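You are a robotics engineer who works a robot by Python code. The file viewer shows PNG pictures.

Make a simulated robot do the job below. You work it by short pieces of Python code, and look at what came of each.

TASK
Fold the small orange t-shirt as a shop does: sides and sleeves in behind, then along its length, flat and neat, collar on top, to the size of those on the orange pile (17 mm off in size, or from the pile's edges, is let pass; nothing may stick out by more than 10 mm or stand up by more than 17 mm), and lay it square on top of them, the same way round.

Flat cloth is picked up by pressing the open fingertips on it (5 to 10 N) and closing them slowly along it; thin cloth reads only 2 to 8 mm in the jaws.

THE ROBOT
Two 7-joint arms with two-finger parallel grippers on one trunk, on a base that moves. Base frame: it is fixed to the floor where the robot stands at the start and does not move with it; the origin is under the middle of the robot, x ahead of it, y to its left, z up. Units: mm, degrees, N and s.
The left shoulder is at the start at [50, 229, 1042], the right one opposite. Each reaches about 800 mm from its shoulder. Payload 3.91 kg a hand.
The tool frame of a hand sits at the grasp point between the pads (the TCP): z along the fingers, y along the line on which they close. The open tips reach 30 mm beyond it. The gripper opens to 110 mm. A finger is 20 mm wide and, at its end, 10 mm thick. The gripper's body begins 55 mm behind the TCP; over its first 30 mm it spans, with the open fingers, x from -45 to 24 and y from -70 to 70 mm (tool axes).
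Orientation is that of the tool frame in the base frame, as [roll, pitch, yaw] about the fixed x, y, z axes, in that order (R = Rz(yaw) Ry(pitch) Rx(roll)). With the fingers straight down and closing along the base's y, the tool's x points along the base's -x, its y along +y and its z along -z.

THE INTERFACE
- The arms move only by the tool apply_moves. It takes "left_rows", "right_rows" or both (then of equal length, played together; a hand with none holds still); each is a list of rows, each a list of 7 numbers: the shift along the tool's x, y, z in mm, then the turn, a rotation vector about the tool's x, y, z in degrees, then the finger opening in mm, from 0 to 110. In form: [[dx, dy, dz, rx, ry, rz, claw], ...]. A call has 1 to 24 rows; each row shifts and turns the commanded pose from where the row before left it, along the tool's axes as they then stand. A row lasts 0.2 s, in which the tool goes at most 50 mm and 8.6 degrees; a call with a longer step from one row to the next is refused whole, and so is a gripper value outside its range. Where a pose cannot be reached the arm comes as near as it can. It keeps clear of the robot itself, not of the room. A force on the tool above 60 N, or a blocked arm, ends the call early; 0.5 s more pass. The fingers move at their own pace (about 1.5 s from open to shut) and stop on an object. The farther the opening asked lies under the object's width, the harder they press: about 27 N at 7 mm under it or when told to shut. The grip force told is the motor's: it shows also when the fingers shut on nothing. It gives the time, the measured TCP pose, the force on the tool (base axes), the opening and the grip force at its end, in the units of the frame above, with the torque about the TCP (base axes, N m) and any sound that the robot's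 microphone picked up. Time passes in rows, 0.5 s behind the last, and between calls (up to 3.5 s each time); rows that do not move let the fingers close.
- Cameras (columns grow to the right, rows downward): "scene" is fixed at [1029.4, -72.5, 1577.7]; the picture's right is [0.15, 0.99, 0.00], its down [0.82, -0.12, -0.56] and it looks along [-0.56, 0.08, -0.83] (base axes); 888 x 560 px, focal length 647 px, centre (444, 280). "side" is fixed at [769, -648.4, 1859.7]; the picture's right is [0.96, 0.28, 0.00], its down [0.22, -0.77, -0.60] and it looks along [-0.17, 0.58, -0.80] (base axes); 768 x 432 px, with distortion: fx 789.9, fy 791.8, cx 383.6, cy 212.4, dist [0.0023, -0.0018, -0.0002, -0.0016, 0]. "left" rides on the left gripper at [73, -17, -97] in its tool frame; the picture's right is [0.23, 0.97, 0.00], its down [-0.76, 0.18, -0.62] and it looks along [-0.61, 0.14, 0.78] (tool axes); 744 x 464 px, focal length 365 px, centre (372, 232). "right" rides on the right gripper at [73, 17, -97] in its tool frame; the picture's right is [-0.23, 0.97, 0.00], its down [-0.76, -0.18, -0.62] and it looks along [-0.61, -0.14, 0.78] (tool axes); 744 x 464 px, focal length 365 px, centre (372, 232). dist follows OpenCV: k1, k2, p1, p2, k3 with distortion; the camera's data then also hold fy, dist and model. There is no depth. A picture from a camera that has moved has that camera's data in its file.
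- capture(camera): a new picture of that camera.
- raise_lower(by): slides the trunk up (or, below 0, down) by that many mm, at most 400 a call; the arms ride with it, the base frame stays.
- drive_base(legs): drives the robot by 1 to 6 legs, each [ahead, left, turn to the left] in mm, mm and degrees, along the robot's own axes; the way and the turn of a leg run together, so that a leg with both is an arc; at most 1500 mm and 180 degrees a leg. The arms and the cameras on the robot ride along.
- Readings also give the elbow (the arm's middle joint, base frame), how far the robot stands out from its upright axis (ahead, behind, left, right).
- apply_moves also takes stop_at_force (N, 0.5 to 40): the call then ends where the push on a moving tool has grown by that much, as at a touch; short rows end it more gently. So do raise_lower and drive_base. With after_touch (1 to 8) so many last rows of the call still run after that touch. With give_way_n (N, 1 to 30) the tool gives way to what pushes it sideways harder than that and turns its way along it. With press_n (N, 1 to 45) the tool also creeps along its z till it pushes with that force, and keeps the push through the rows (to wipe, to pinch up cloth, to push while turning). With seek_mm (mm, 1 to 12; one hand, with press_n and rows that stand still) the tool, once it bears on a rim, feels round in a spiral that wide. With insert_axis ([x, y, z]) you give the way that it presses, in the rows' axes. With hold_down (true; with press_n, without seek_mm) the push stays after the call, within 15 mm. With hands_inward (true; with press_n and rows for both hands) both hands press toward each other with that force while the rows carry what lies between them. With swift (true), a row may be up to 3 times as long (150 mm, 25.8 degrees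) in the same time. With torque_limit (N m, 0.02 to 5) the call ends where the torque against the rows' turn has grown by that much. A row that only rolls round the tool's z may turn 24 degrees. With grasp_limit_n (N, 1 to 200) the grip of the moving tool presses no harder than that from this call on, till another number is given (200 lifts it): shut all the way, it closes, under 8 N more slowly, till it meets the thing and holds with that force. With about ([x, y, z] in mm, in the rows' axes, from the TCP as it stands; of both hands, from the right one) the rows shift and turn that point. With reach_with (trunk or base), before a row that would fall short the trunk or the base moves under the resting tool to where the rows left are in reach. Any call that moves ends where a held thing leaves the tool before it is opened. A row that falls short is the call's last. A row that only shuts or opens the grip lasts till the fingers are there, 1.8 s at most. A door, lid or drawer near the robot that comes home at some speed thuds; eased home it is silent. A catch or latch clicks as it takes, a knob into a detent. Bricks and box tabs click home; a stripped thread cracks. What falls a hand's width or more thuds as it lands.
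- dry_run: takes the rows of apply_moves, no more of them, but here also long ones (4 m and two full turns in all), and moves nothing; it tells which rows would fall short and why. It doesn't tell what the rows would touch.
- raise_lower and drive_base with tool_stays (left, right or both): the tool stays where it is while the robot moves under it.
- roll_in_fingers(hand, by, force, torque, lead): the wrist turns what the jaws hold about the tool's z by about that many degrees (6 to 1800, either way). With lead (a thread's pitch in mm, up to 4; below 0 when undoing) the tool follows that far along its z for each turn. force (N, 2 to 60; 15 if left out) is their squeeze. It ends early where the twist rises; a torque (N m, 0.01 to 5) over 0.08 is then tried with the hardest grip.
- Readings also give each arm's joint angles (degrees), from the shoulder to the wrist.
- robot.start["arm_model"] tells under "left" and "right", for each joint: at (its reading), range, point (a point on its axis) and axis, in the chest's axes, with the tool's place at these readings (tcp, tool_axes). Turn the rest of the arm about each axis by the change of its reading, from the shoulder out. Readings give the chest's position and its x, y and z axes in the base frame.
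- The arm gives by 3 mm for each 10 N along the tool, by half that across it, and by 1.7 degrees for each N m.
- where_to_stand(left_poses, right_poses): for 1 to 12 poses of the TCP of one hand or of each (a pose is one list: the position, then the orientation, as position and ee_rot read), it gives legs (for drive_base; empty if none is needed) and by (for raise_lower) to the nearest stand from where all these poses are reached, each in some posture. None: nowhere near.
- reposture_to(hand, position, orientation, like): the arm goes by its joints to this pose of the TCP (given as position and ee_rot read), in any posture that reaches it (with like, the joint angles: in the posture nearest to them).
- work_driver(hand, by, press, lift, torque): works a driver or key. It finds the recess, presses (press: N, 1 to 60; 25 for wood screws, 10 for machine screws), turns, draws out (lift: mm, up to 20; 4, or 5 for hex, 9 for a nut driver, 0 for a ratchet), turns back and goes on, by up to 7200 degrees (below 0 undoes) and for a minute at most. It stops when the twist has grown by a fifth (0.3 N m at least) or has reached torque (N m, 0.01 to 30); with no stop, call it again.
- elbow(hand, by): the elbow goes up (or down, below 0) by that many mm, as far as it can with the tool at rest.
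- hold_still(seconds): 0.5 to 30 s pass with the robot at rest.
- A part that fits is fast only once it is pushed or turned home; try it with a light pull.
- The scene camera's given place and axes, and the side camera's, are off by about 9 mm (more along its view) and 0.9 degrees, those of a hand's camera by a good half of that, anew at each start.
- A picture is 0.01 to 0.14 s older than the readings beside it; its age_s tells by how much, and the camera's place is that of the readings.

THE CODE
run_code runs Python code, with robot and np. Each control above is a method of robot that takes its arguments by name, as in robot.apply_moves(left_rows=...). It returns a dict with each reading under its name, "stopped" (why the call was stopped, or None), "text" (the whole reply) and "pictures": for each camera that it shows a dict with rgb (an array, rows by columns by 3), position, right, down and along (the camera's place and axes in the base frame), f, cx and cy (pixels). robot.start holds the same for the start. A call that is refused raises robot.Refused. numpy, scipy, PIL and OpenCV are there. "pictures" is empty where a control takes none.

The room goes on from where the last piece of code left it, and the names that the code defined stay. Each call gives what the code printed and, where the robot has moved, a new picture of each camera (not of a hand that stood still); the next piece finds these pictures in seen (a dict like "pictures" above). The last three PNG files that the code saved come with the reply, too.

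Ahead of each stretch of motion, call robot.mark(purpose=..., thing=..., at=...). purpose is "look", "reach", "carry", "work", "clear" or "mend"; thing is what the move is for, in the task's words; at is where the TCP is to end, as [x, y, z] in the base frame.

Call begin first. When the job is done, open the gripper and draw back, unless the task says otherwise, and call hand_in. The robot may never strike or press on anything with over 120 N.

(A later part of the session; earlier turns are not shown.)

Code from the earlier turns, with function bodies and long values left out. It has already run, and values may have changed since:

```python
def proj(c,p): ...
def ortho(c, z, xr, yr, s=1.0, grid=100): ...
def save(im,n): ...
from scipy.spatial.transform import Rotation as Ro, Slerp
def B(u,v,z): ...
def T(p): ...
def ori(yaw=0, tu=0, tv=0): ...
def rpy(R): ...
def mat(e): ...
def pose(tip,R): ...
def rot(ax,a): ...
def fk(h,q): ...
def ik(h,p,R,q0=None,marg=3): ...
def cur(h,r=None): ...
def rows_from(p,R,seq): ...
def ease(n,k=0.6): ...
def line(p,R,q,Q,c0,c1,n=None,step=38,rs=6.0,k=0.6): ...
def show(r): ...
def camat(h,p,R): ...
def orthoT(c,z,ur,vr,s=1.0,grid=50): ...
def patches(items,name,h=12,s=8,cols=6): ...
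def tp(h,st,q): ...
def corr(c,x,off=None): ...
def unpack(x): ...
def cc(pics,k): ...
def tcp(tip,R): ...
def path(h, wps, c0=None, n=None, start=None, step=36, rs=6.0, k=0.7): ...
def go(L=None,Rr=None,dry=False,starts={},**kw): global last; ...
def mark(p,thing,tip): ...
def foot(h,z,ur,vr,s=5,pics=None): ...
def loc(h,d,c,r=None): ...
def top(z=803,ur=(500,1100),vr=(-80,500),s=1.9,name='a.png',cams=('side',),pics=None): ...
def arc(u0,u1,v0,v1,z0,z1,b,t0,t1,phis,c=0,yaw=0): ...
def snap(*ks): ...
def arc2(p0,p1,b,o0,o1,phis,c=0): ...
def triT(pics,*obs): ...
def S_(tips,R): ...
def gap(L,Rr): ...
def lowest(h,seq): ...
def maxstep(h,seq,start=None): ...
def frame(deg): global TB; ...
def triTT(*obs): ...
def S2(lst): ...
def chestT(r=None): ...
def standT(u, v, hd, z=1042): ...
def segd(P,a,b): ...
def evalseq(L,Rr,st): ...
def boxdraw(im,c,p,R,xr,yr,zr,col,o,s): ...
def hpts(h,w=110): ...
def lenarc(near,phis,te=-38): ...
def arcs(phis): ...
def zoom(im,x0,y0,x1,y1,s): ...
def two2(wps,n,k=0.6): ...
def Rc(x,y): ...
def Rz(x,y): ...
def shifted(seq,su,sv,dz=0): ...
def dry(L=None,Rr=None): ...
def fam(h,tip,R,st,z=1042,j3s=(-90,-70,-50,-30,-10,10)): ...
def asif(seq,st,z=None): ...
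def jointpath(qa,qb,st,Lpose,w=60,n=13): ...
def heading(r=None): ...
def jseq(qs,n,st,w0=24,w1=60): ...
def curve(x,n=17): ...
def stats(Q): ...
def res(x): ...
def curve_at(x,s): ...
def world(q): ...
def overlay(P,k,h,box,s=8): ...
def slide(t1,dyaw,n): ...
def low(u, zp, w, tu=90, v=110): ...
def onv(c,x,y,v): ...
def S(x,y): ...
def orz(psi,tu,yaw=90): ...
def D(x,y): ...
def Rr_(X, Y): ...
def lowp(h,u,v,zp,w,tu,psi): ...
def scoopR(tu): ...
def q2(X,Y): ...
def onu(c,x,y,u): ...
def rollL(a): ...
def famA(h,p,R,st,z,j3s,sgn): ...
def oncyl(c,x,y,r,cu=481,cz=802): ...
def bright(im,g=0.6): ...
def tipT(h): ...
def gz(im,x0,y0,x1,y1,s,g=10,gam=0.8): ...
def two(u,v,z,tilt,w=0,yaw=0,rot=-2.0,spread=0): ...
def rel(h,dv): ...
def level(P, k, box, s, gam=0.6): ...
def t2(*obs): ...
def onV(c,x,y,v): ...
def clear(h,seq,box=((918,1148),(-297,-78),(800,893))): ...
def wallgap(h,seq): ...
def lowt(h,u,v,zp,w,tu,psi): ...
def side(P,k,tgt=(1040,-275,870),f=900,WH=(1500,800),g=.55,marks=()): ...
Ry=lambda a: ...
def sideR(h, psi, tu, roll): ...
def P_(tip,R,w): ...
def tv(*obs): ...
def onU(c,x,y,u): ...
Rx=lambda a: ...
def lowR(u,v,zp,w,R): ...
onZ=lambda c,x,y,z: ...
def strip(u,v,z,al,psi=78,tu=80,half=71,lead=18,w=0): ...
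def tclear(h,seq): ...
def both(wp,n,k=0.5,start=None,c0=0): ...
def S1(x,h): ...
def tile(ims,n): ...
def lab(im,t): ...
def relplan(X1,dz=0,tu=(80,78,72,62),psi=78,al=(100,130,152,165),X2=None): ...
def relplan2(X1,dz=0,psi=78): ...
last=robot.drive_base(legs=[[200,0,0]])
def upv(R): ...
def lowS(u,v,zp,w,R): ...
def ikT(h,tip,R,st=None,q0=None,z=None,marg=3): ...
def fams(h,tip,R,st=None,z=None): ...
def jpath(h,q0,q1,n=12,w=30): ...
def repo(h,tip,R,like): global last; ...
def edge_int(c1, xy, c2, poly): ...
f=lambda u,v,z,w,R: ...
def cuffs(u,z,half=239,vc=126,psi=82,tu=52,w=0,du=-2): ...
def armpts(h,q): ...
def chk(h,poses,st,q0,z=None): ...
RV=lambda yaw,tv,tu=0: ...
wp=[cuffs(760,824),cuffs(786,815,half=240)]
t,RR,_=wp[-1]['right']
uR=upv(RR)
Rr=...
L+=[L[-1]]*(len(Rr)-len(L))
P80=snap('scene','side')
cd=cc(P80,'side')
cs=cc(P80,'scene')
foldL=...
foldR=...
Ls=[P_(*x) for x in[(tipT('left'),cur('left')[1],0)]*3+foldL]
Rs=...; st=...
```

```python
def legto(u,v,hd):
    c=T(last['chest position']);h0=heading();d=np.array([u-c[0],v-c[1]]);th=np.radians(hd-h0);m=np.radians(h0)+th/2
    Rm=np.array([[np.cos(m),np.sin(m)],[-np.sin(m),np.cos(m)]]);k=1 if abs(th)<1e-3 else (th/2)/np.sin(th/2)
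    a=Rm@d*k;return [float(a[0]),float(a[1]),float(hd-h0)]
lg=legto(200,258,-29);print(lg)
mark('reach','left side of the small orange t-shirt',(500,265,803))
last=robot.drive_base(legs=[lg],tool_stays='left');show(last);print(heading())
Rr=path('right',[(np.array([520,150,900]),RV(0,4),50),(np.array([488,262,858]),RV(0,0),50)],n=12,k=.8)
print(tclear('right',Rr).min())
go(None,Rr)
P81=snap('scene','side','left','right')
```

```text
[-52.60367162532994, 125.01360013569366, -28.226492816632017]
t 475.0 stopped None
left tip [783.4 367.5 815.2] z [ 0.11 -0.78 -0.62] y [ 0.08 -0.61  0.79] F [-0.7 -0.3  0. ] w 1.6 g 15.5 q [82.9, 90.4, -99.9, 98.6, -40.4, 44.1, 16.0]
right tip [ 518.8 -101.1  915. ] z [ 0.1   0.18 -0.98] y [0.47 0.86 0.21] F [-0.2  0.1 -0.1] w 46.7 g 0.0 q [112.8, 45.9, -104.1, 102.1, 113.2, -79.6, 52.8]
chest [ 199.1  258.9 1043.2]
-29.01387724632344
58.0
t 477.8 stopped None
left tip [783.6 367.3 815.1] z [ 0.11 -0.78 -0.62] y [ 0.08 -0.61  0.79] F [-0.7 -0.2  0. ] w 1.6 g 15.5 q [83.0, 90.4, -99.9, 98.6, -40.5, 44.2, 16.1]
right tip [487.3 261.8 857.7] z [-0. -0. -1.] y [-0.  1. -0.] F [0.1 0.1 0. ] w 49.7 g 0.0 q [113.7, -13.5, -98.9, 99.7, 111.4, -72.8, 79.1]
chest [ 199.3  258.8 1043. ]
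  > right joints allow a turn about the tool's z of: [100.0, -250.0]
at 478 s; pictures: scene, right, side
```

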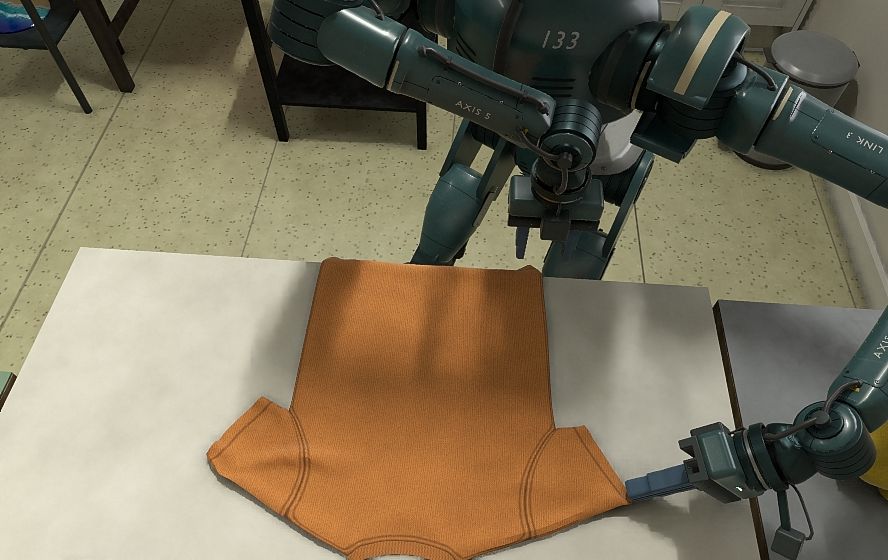

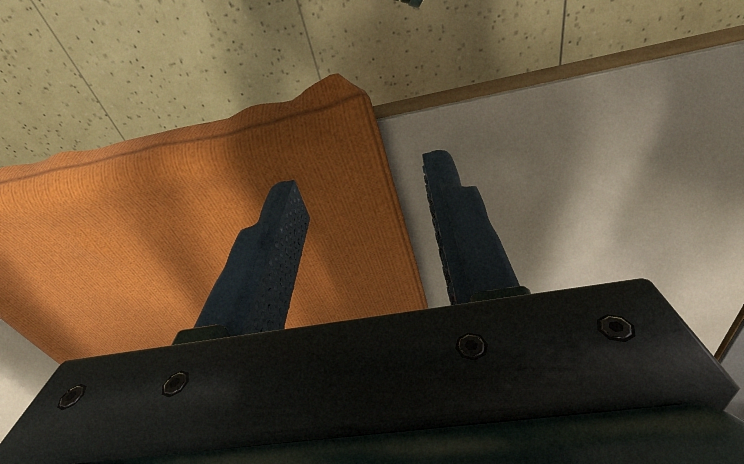

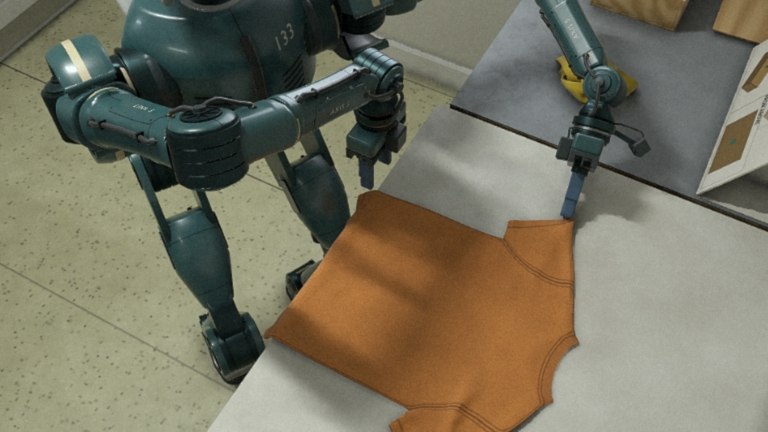

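```python
cr=cc(P81,'right')
save(gz(P81['right']['rgb'],200,50,480,330,4,gam=.55),'a.png')
save(bright(orthoT(cr,803,(430,600),(150,320),6,10),.6),'b.png')
save(np.hstack([gz(P81['side']['rgb'],330,170,420,250,8),gz(P81['side']['rgb'],240,290,330,370,8)]),'c.png')
```

```text
at 478 s; pictures: a.png, b.png, c.png
```

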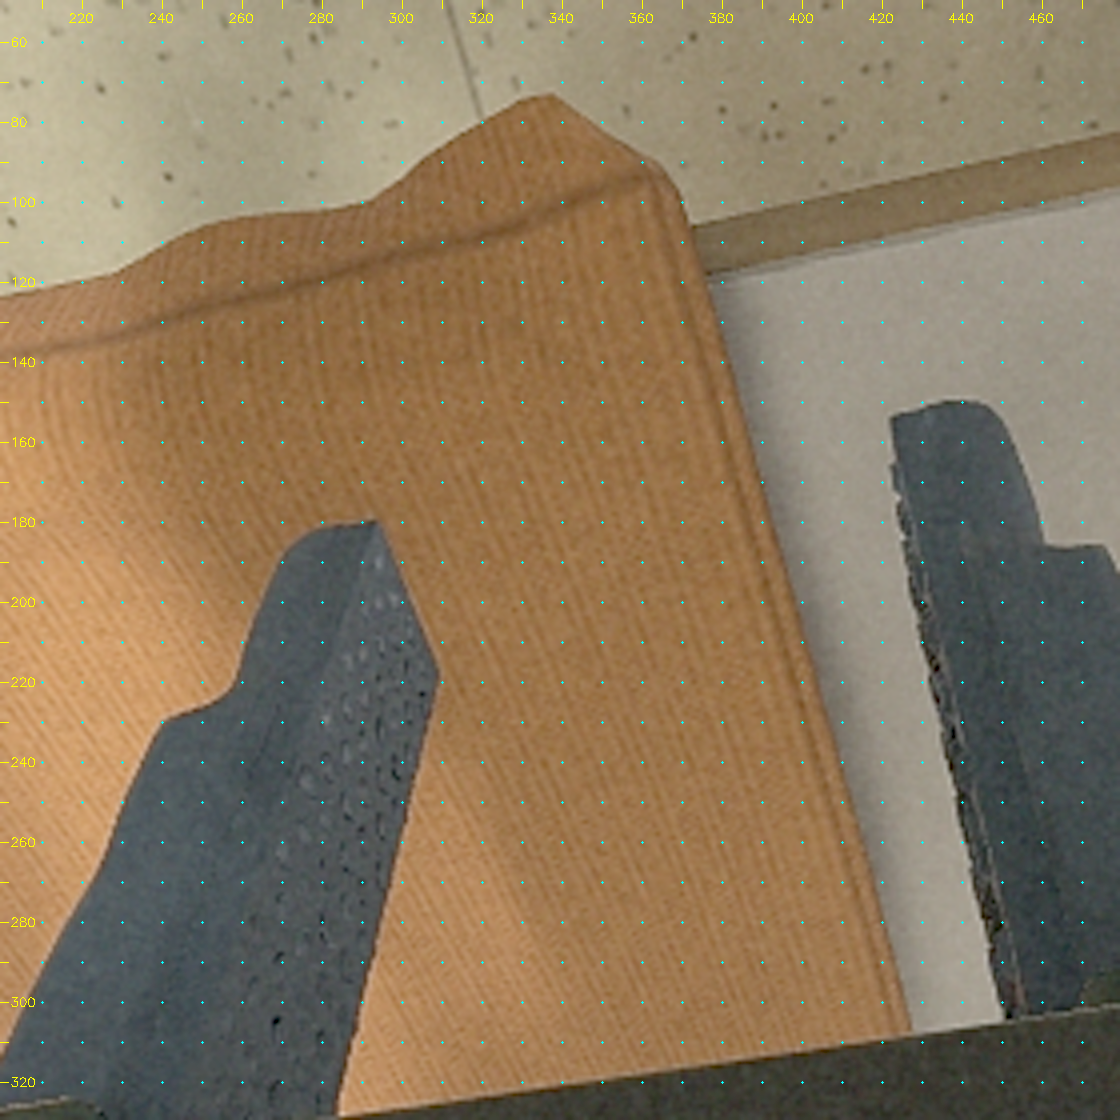

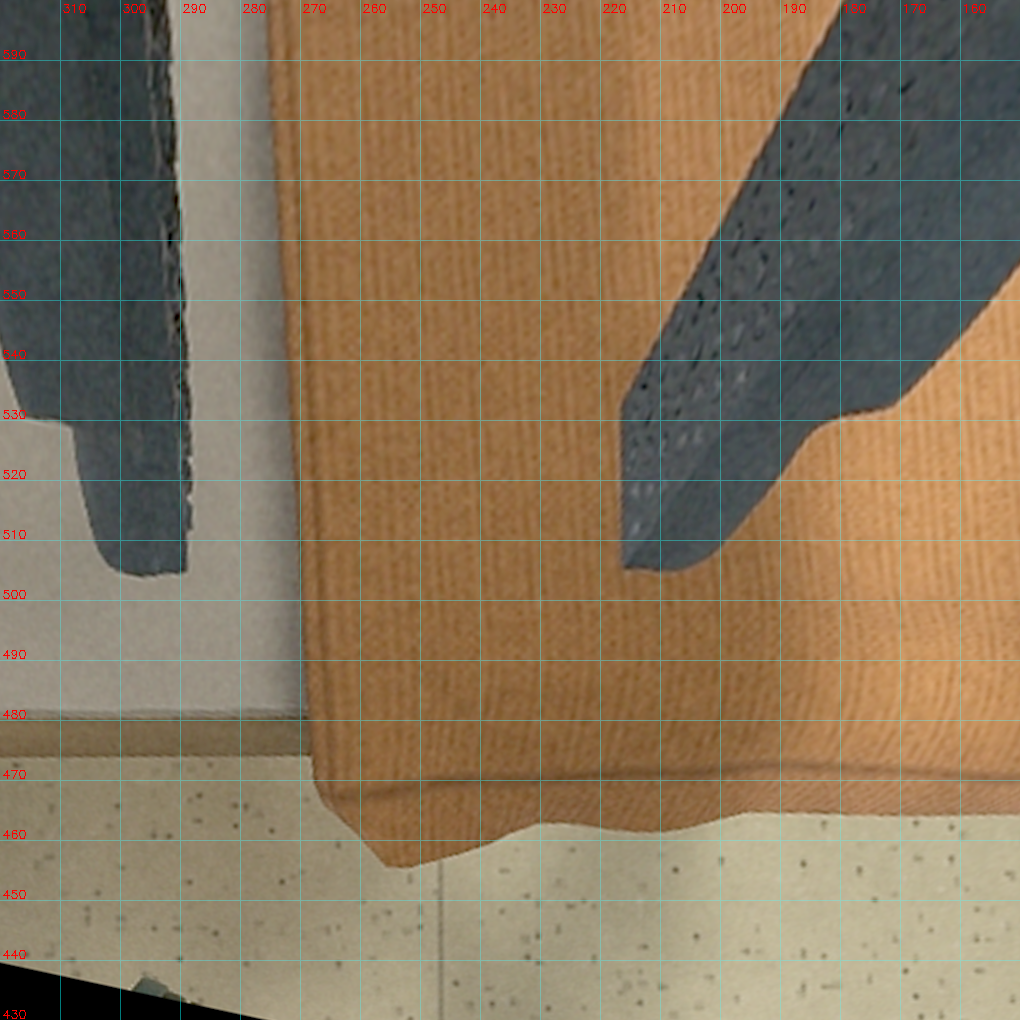

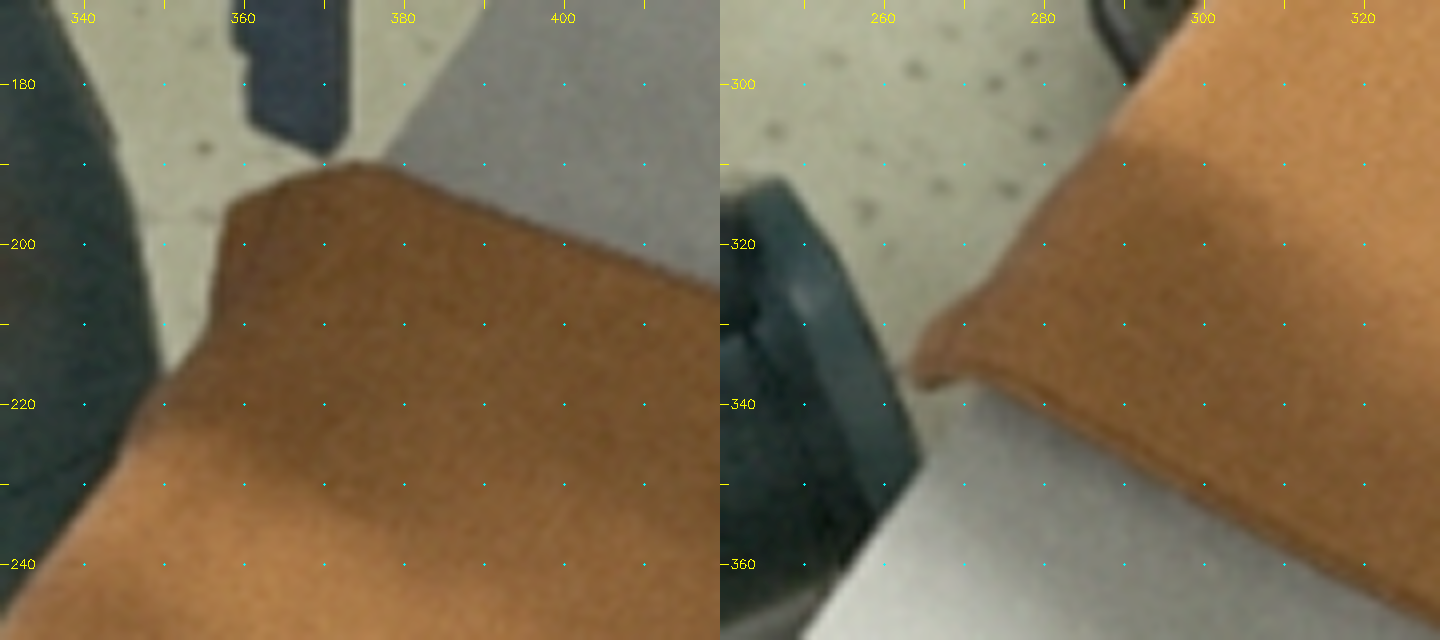

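```python
Rp=RV(0,-5)
Rr=path('right',[(np.array([495,261.5,830]),Rp,30),(np.array([497,260.5,807]),Rp,28)],n=7,k=.8)
ok=go(None,Rr)
if ok:
    rows=[[0,0,0,0,0,0,28]]*4+[[0,-2.0,0,0,0,0,w] for w in(24,20,16,12,8,4,0)]+[[0,0,0,0,0,0,0]]*3
    last=robot.apply_moves(right_rows=rows,press_n=5);show(last)
P82=snap('scene','side','left','right')
save(gz(P82['right']['rgb'],230,70,510,300,4,gam=.55),'a.png')
```

```text
t 479.5 stopped None
left tip [783.7 367.4 815. ] z [ 0.11 -0.78 -0.62] y [ 0.08 -0.61  0.79] F [-0.6 -0.   0. ] w 1.6 g 16.0 q [82.9, 90.4, -99.9, 98.6, -40.4, 44.1, 16.0]
right tip [497.9 260.7 806.3] z [ 0.   -0.09 -1.  ] y [ 0.    1.   -0.09] F [-0.3 -0.1 -0.4] w 29.4 g 0.1 q [111.0, -19.7, -106.1, 95.4, 108.1, -71.0, 79.5]
chest [ 199.4  258.8 1043.4]
  > right joints allow a turn about the tool's z of: [70.0, -250.0]
t 482.5 stopped None
left tip [783.6 367.5 815.2] z [ 0.11 -0.78 -0.62] y [ 0.08 -0.61  0.79] F [-0.7  0.   0. ] w 1.6 g 15.6 q [82.9, 90.4, -99.9, 98.6, -40.4, 44.1, 16.0]
right tip [497.4 246.6 801.9] z [ 0.   -0.08 -1.  ] y [-0.    1.   -0.08] F [0.1 1.7 5.3] w 3.5 g 16.8 q [110.5, -17.3, -107.0, 97.6, 107.0, -70.0, 79.1]
chest [ 199.2  259.  1043.4]
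  > right joints allow a turn about the tool's z of: [90.0, -250.0]
at 483 s; pictures: scene, right, side, a.png
```

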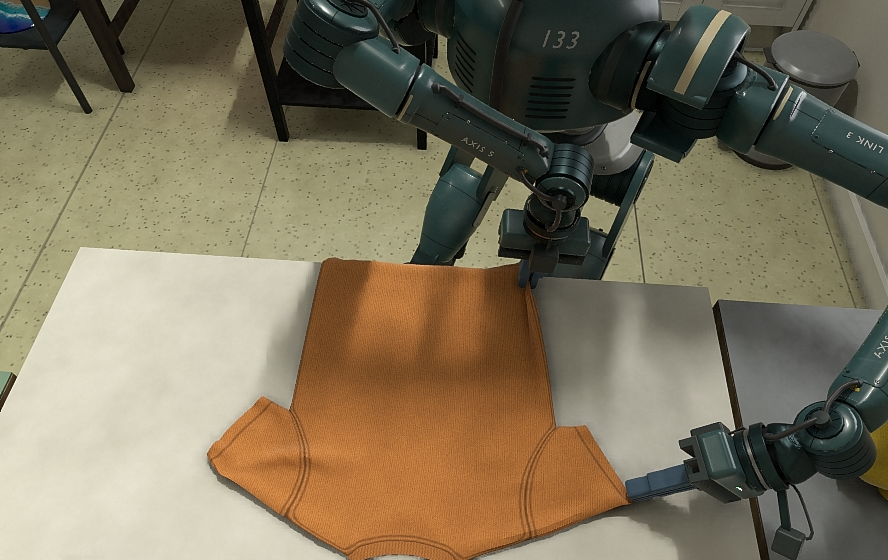

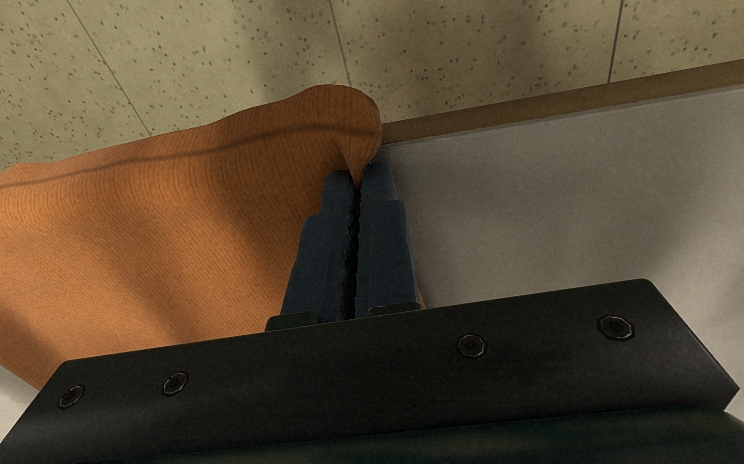

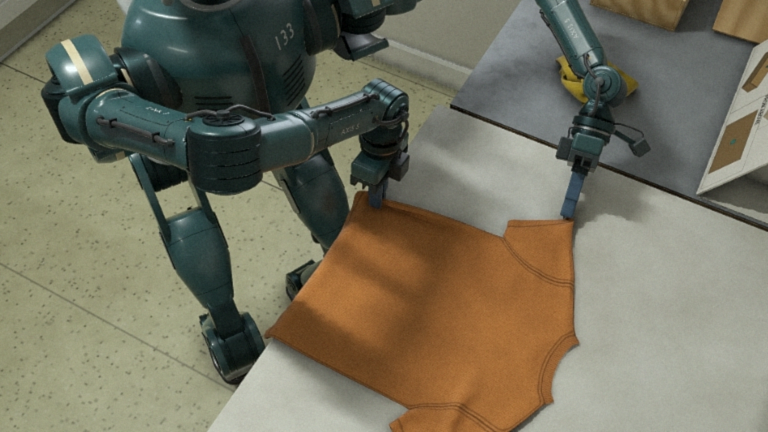

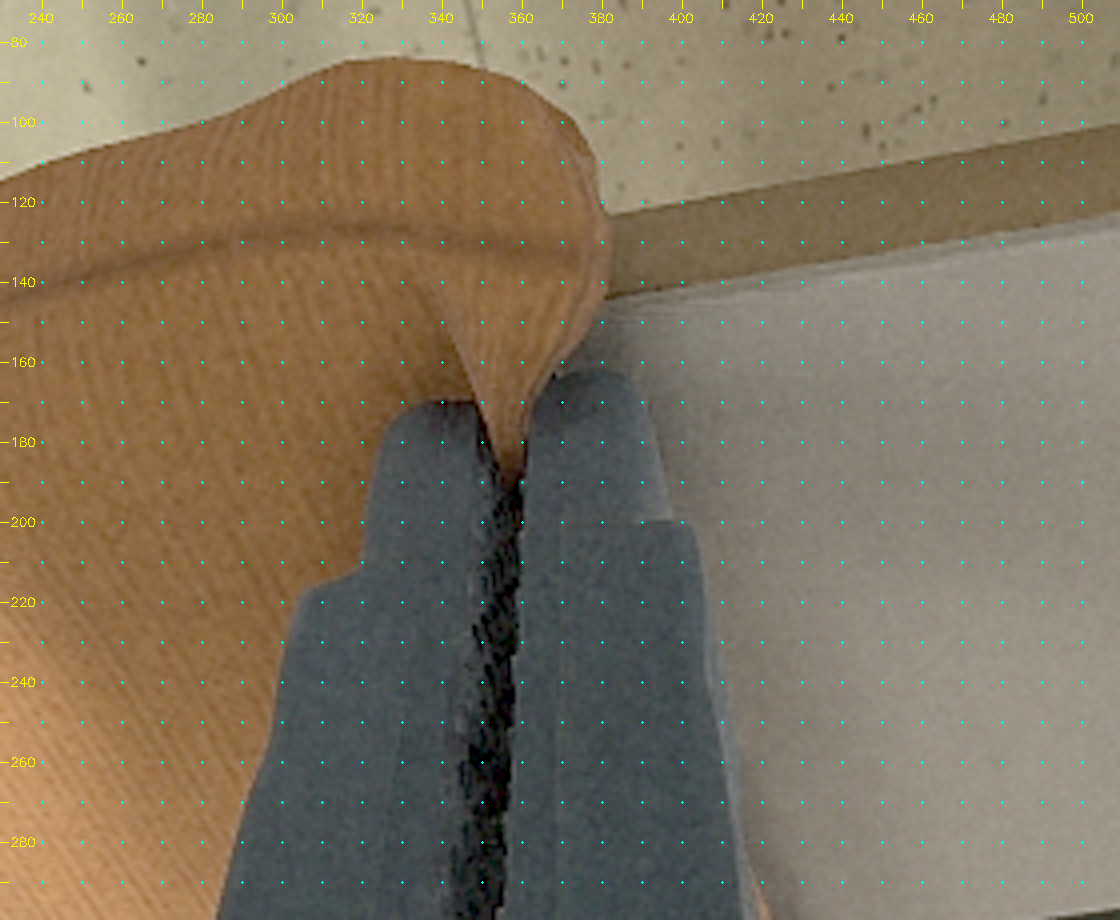

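```python
foldL=[((784,338,872),sideR('left',84,46,180),0),((784,283,925),RV(180,-32),0),((784,215,948),RV(180,-19),0),((784,150,924),RV(180,-7),0),((784,98,876),RV(180,3),0),((784,62,829),RV(180,10),0)]
foldR=[((497,243,824),RV(0,-3),0),((497,230,842),RV(0,1),0),((497,211,852),RV(0,7),0),((497,192,848),RV(0,14),0),((497,178,836),RV(0,21),0),((497,170,821),RV(0,27),0)]
def sync(wl,wr,n,k=.7,sl=None,sr=None,c0=(0,0),s=None):
    # both hands pass their waypoints at the same moments
    from scipy.interpolate import PchipInterpolator
    out=[]
    for h,wp,st0,c in(('left',wl,sl,c0[0]),('right',wr,sr,c0[1])):
        p,R=st0 or cur(h);tips=[T(p+30*R[:,2])]+[np.array(w[0],float) for w in wp];Rs=[R]+[w[1] for w in wp];cs=[c]+[w[2] for w in wp]
        x=np.arange(len(tips)) if s is None else np.array(s,float);fI=PchipInterpolator(x,np.array(tips));S=Slerp(x,Ro.from_matrix(Rs));seq=[]
        for t in ease(n,k):
            t=min(t*x[-1],x[-1]);Q=S(t).as_matrix();seq.append((tcp(fI(t),Q),Q,float(np.interp(t,x,cs))))
        out.append(seq)
    return out
L,Rr=sync(foldL,foldR,20)
mark('work','left side and sleeve of the small orange t-shirt',(784,62,829))
go(L,Rr)
P83=snap('scene','side','left','right')
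save(orthoT(cc(P83,'scene'),808,(420,890),(-180,300),2.4),'a.png')
```

```text
t 487.7 stopped None
left tip [785.4  61.7 828.6] z [-0.    0.17 -0.98] y [ 0.   -0.98 -0.17] F [ 0.  -0.2  0.2] w 1.6 g 16.6 q [94.0, 1.2, -103.1, 33.1, -81.9, 95.0, 60.1]
right tip [497.1 169.4 820. ] z [-0.    0.45 -0.89] y [0.01 0.89 0.45] F [-0.4  0.   0.2] w 3.2 g 16.0 q [97.3, 19.8, -102.4, 113.5, 106.6, -54.5, 58.2]
chest [ 199.3  258.8 1043. ]
  > left joints allow a turn about the tool's z of: [230.0, -110.0]
  > right joints allow a turn about the tool's z of: [150.0, -230.0]
at 488 s; pictures: scene, right, left, side, a.png
```

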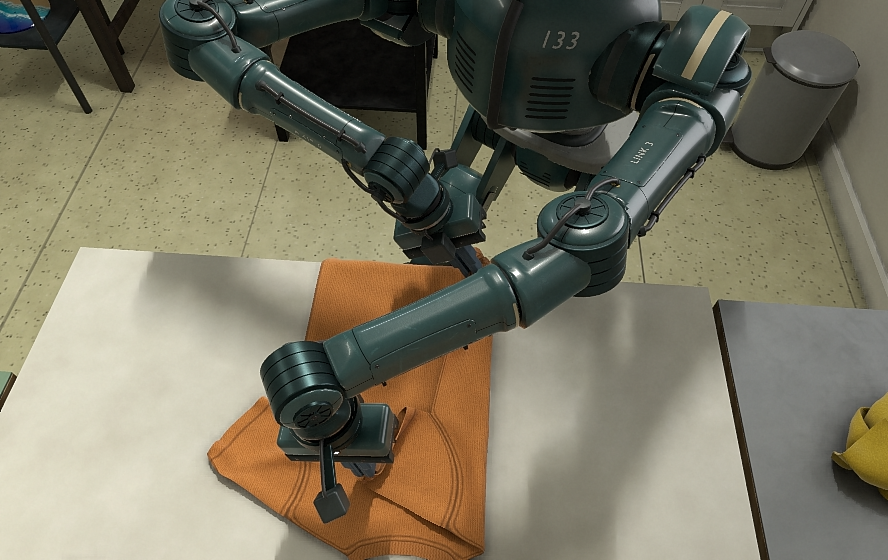

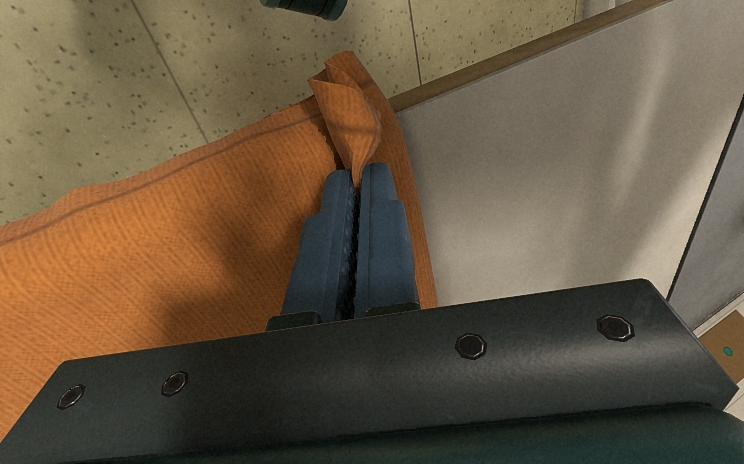

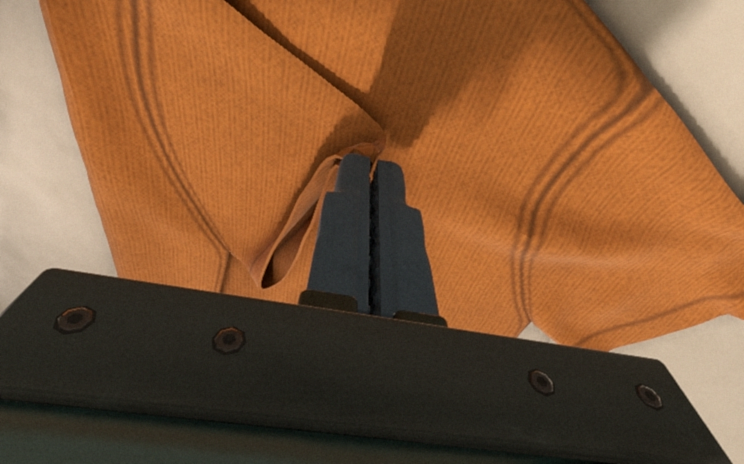

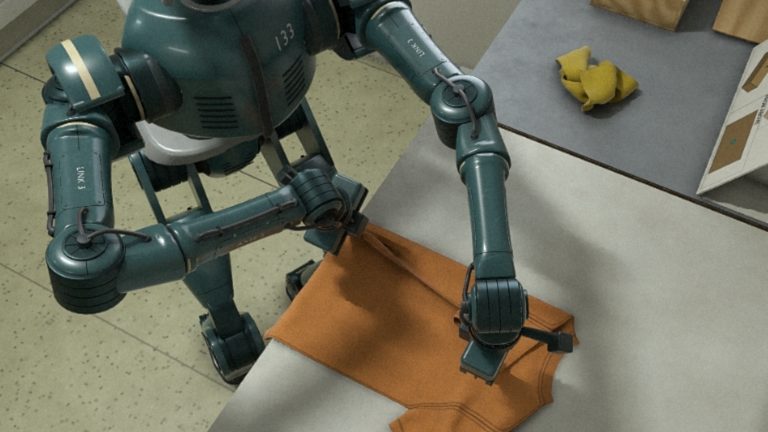

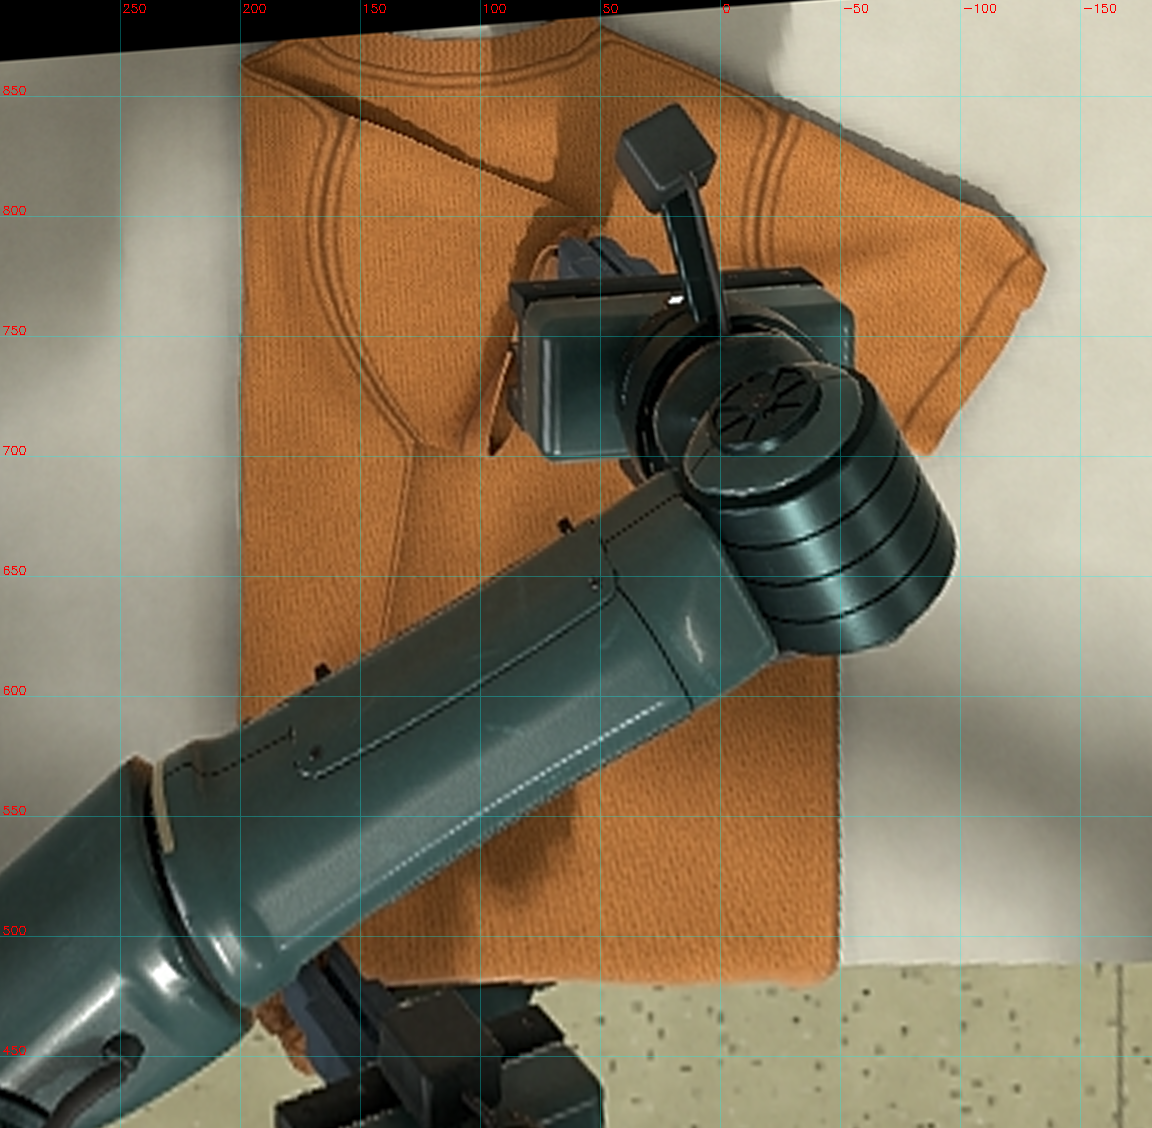

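```python
cr=cc(P83,'right');cl=cc(P83,'left')
save(np.hstack([gz(P83['right']['rgb'],260,30,480,320,4,gam=.55),gz(P83['left']['rgb'],220,30,440,320,4,gam=.7)]),'a.png')
print([onZ(cr,x,y,808) for x,y in[(393,107),(410,165),(425,235),(437,300)]])
print([onZ(cl,x,y,808) for x,y in[(40,5),(70,130),(118,272),(386,135)]])
```

```text
[array([475.7, 194.8, 808. ]), array([503.8, 197.9, 808. ]), array([546.1, 199.4, 808. ]), array([598.2, 200.1, 808. ])]
[array([807.3, 204.7, 808. ]), array([752.8, 208. , 808. ]), array([654.3, 203.7, 808. ]), array([796.7,  58.3, 808. ])]
at 488 s; pictures: a.png
```

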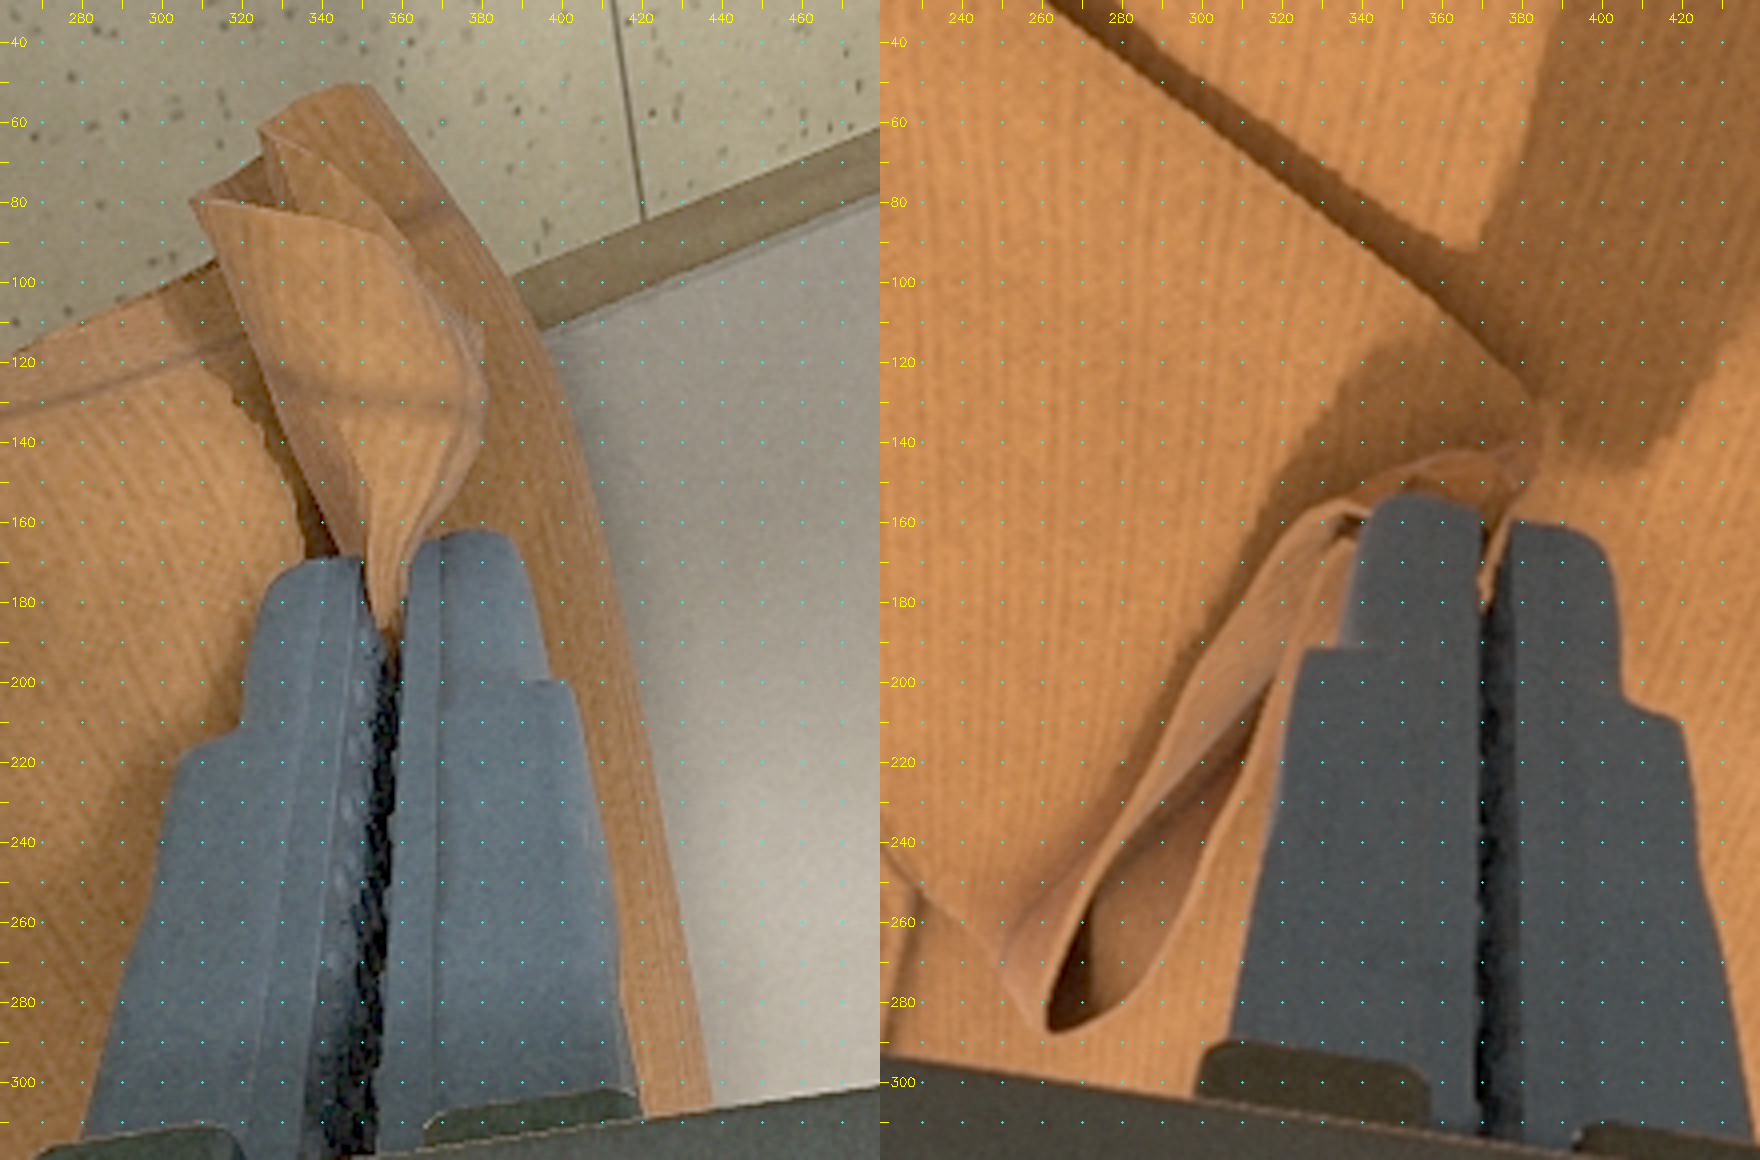

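```python
Rl=RV(180,4);Rr_=RV(0,27)
L=[P_((785,55,826),RV(180,8),0),P_((785,46,822),RV(180,6),0),P_((785,41,819),Rl,0),P_((785,40,819),Rl,12),P_((785,39,819),Rl,24),P_((784,37,824),Rl,28),P_((782,37,842),Rl,30)]
Rr=[P_((497,168,820),Rr_,0),P_((497,166,820),Rr_,0),P_((497,166,820),Rr_,0),P_((497,163,822),Rr_,12),P_((497,158,825),Rr_,24),P_((497,148,832),Rr_,28),P_((499,134,848),Rr_,30)]
L+=path('left',[(np.array([760,55,890]),RV(180,0),30),(np.array([640,140,915]),RV(180,0),30)],c0=30,start=L[-1][:2],n=9,k=.5)
Rr+=path('right',[(np.array([520,75,885]),RV(0,27),32),(np.array([590,-70,900]),RV(0,30),34)],c0=30,start=Rr[-1][:2],n=9,k=.5)
print(gap(L,Rr),lowest('right',Rr),lowest('left',L))
mark('clear','small orange t-shirt',(640,140,915))
go(L,Rr)
P84=snap('scene','side','left','right')
save(orthoT(cc(P84,'scene'),808,(420,890),(-180,300),2.4),'a.png')
```

```text
[182. 182. 182. 182. 182. 181. 177. 168. 155. 142. 124. 111.  96.  85. 102. 126.] [815.5 815.5 815.5 814.7 815.  821.1 836.7 847.2 861.  872.3 877.4 881.4 884.3 885.9 886.5 886.5] [824.6 821.  818.3 817.9 817.5 822.3 840.3 856.2 876.7 891.2 899.2 905.8 910.7 913.5 914.7 915. ]
t 491.5 stopped None
left tip [640.4 141.3 915.2] z [ 0. -0. -1.] y [-0.01 -1.    0.  ] F [ 0.1 -0.3  0.1] w 31.3 g 0.0 q [108.4, 32.8, -96.6, 100.8, -74.4, 90.6, 96.0]
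right tip [590.2 -69.5 900.3] z [-0.    0.5  -0.87] y [-0.01  0.87  0.5 ] F [ 0.   0.  -0.2] w 34.5 g 0.0 q [97.3, 32.7, -93.1, 75.1, 124.8, -85.7, 12.4]
chest [ 199.3  258.9 1043.1]
  > left joints allow a turn about the tool's z of: [270.0, -80.0]
  > right joints allow a turn about the tool's z of: [180.0, -190.0]
at 491 s; pictures: scene, right, left, side, a.png
```

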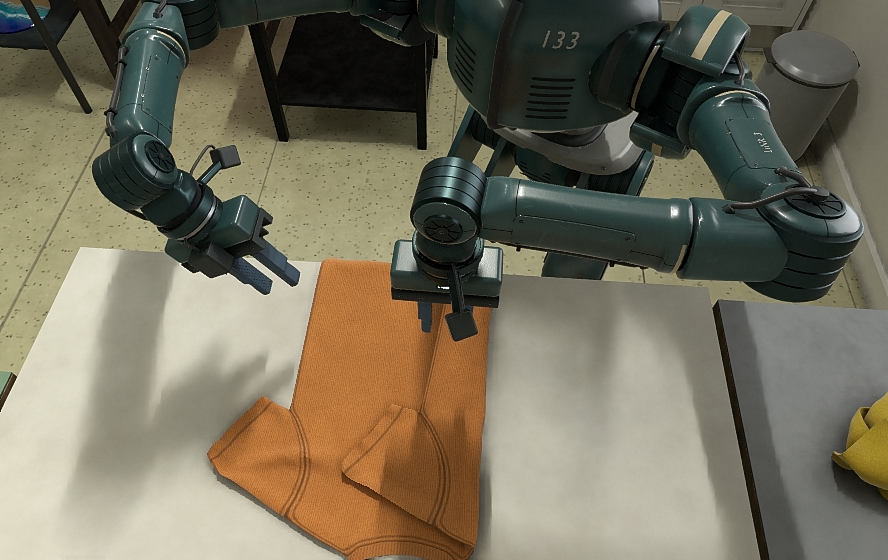

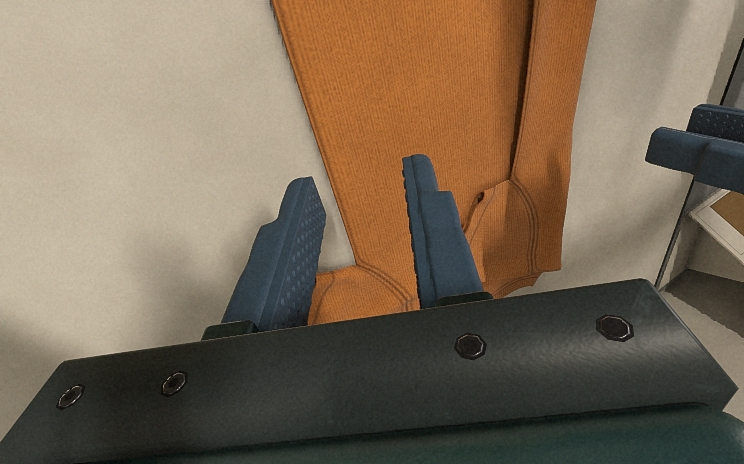

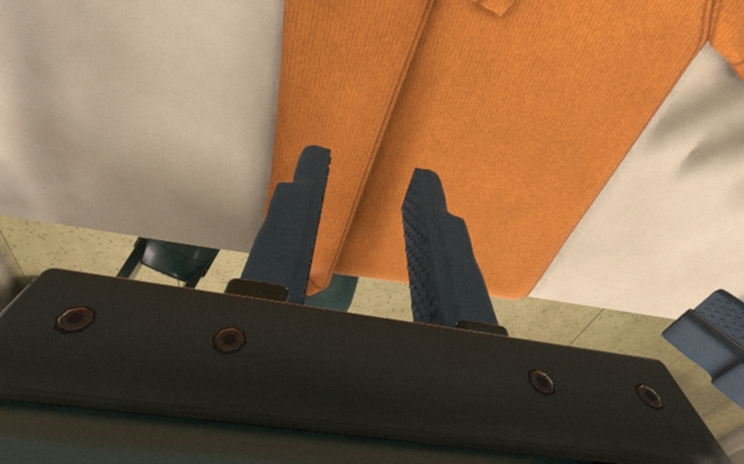

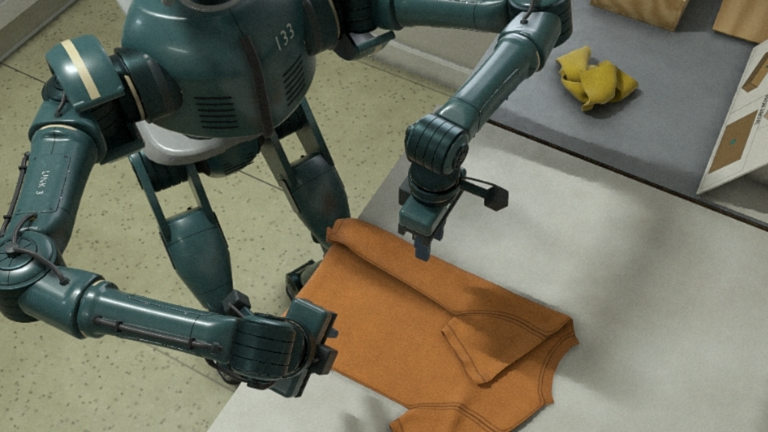

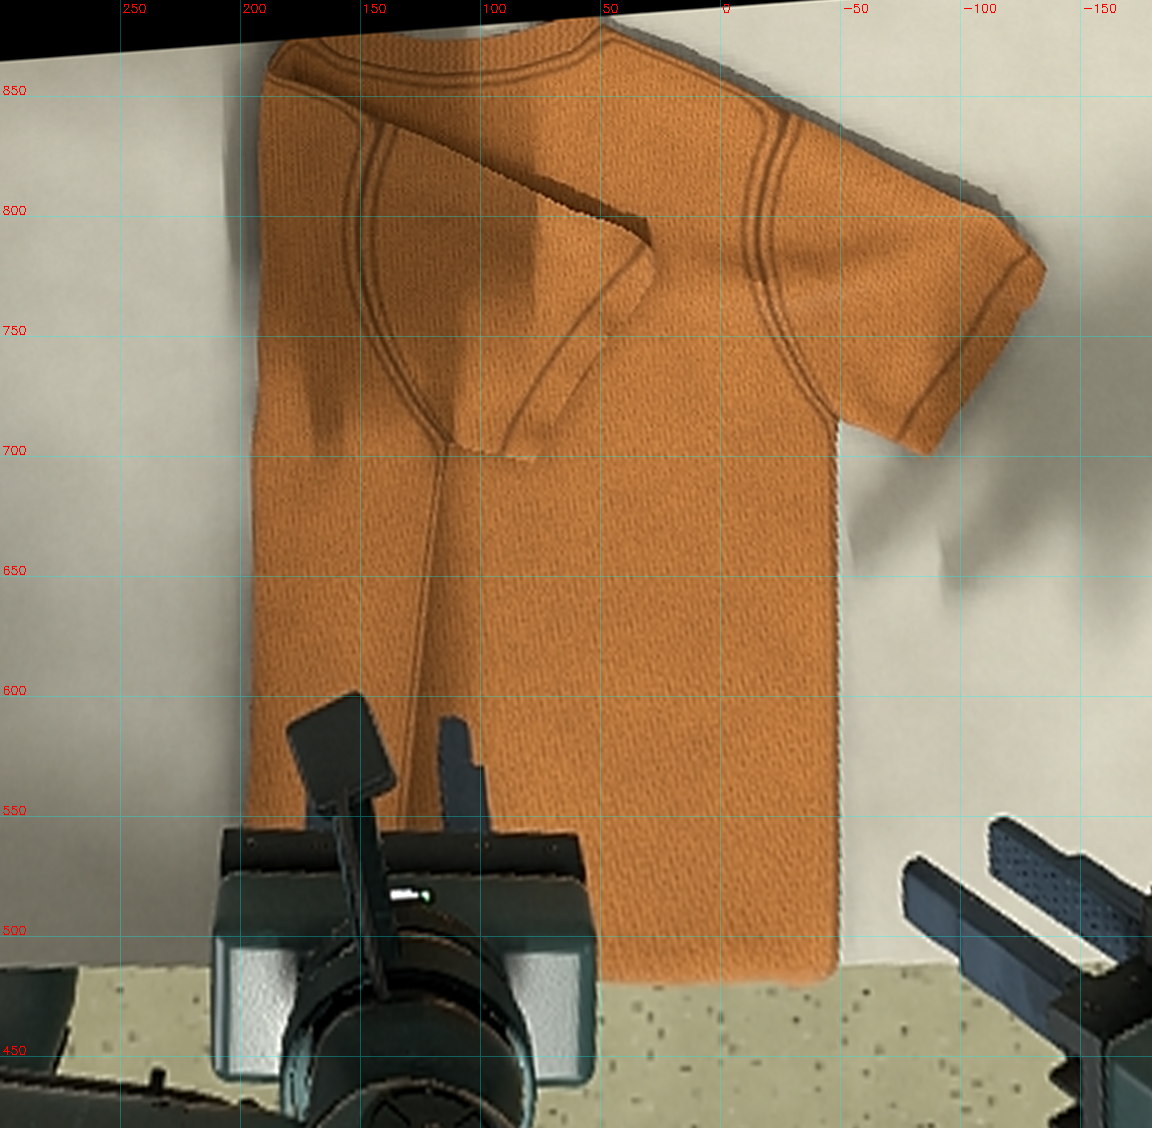

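```python
st=(196,-42,29)
RRc=sideR('right',88,42,180)
foldR2=[((782,-118,872),RV(0,44),0),((784,-63,925),RV(0,32),0),((784,5,948),RV(0,19),0),((784,70,924),RV(0,7),0),((784,122,876),RV(0,-2),0),((784,170,829),RV(0,-4),0)]
foldL2=[((497,-23,824),RV(180,3),0),((497,-10,842),RV(180,-1),0),((497,9,852),RV(180,-7),0),((497,28,848),RV(180,-14),0),((497,42,836),RV(180,-21),0),((497,52,821),RV(180,-27),0)]
for st in[(196,-42,29),(200,-55,30),(200,-30,30)]:
    Ls=[P_(*x) for x in[((640,141,915),RV(180,0),30),((497,-40,850),RV(180,5),30),((497,-41,799),RV(180,5),30)]+foldL2]
    Rs=[P_(*x) for x in[((590,-70,900),RV(0,30),30),((775,-160,835),RRc,30),((777,-125,809),RRc,30)]+foldR2]
    print(st,dry(asif(Ls,st),asif(Rs,st))[:400])
```

```text
(196, -42, 29) every row is in reach
(200, -55, 30) every row is in reach
(200, -30, 30) every row is in reach
at 491 s; pictures: scene, side
```

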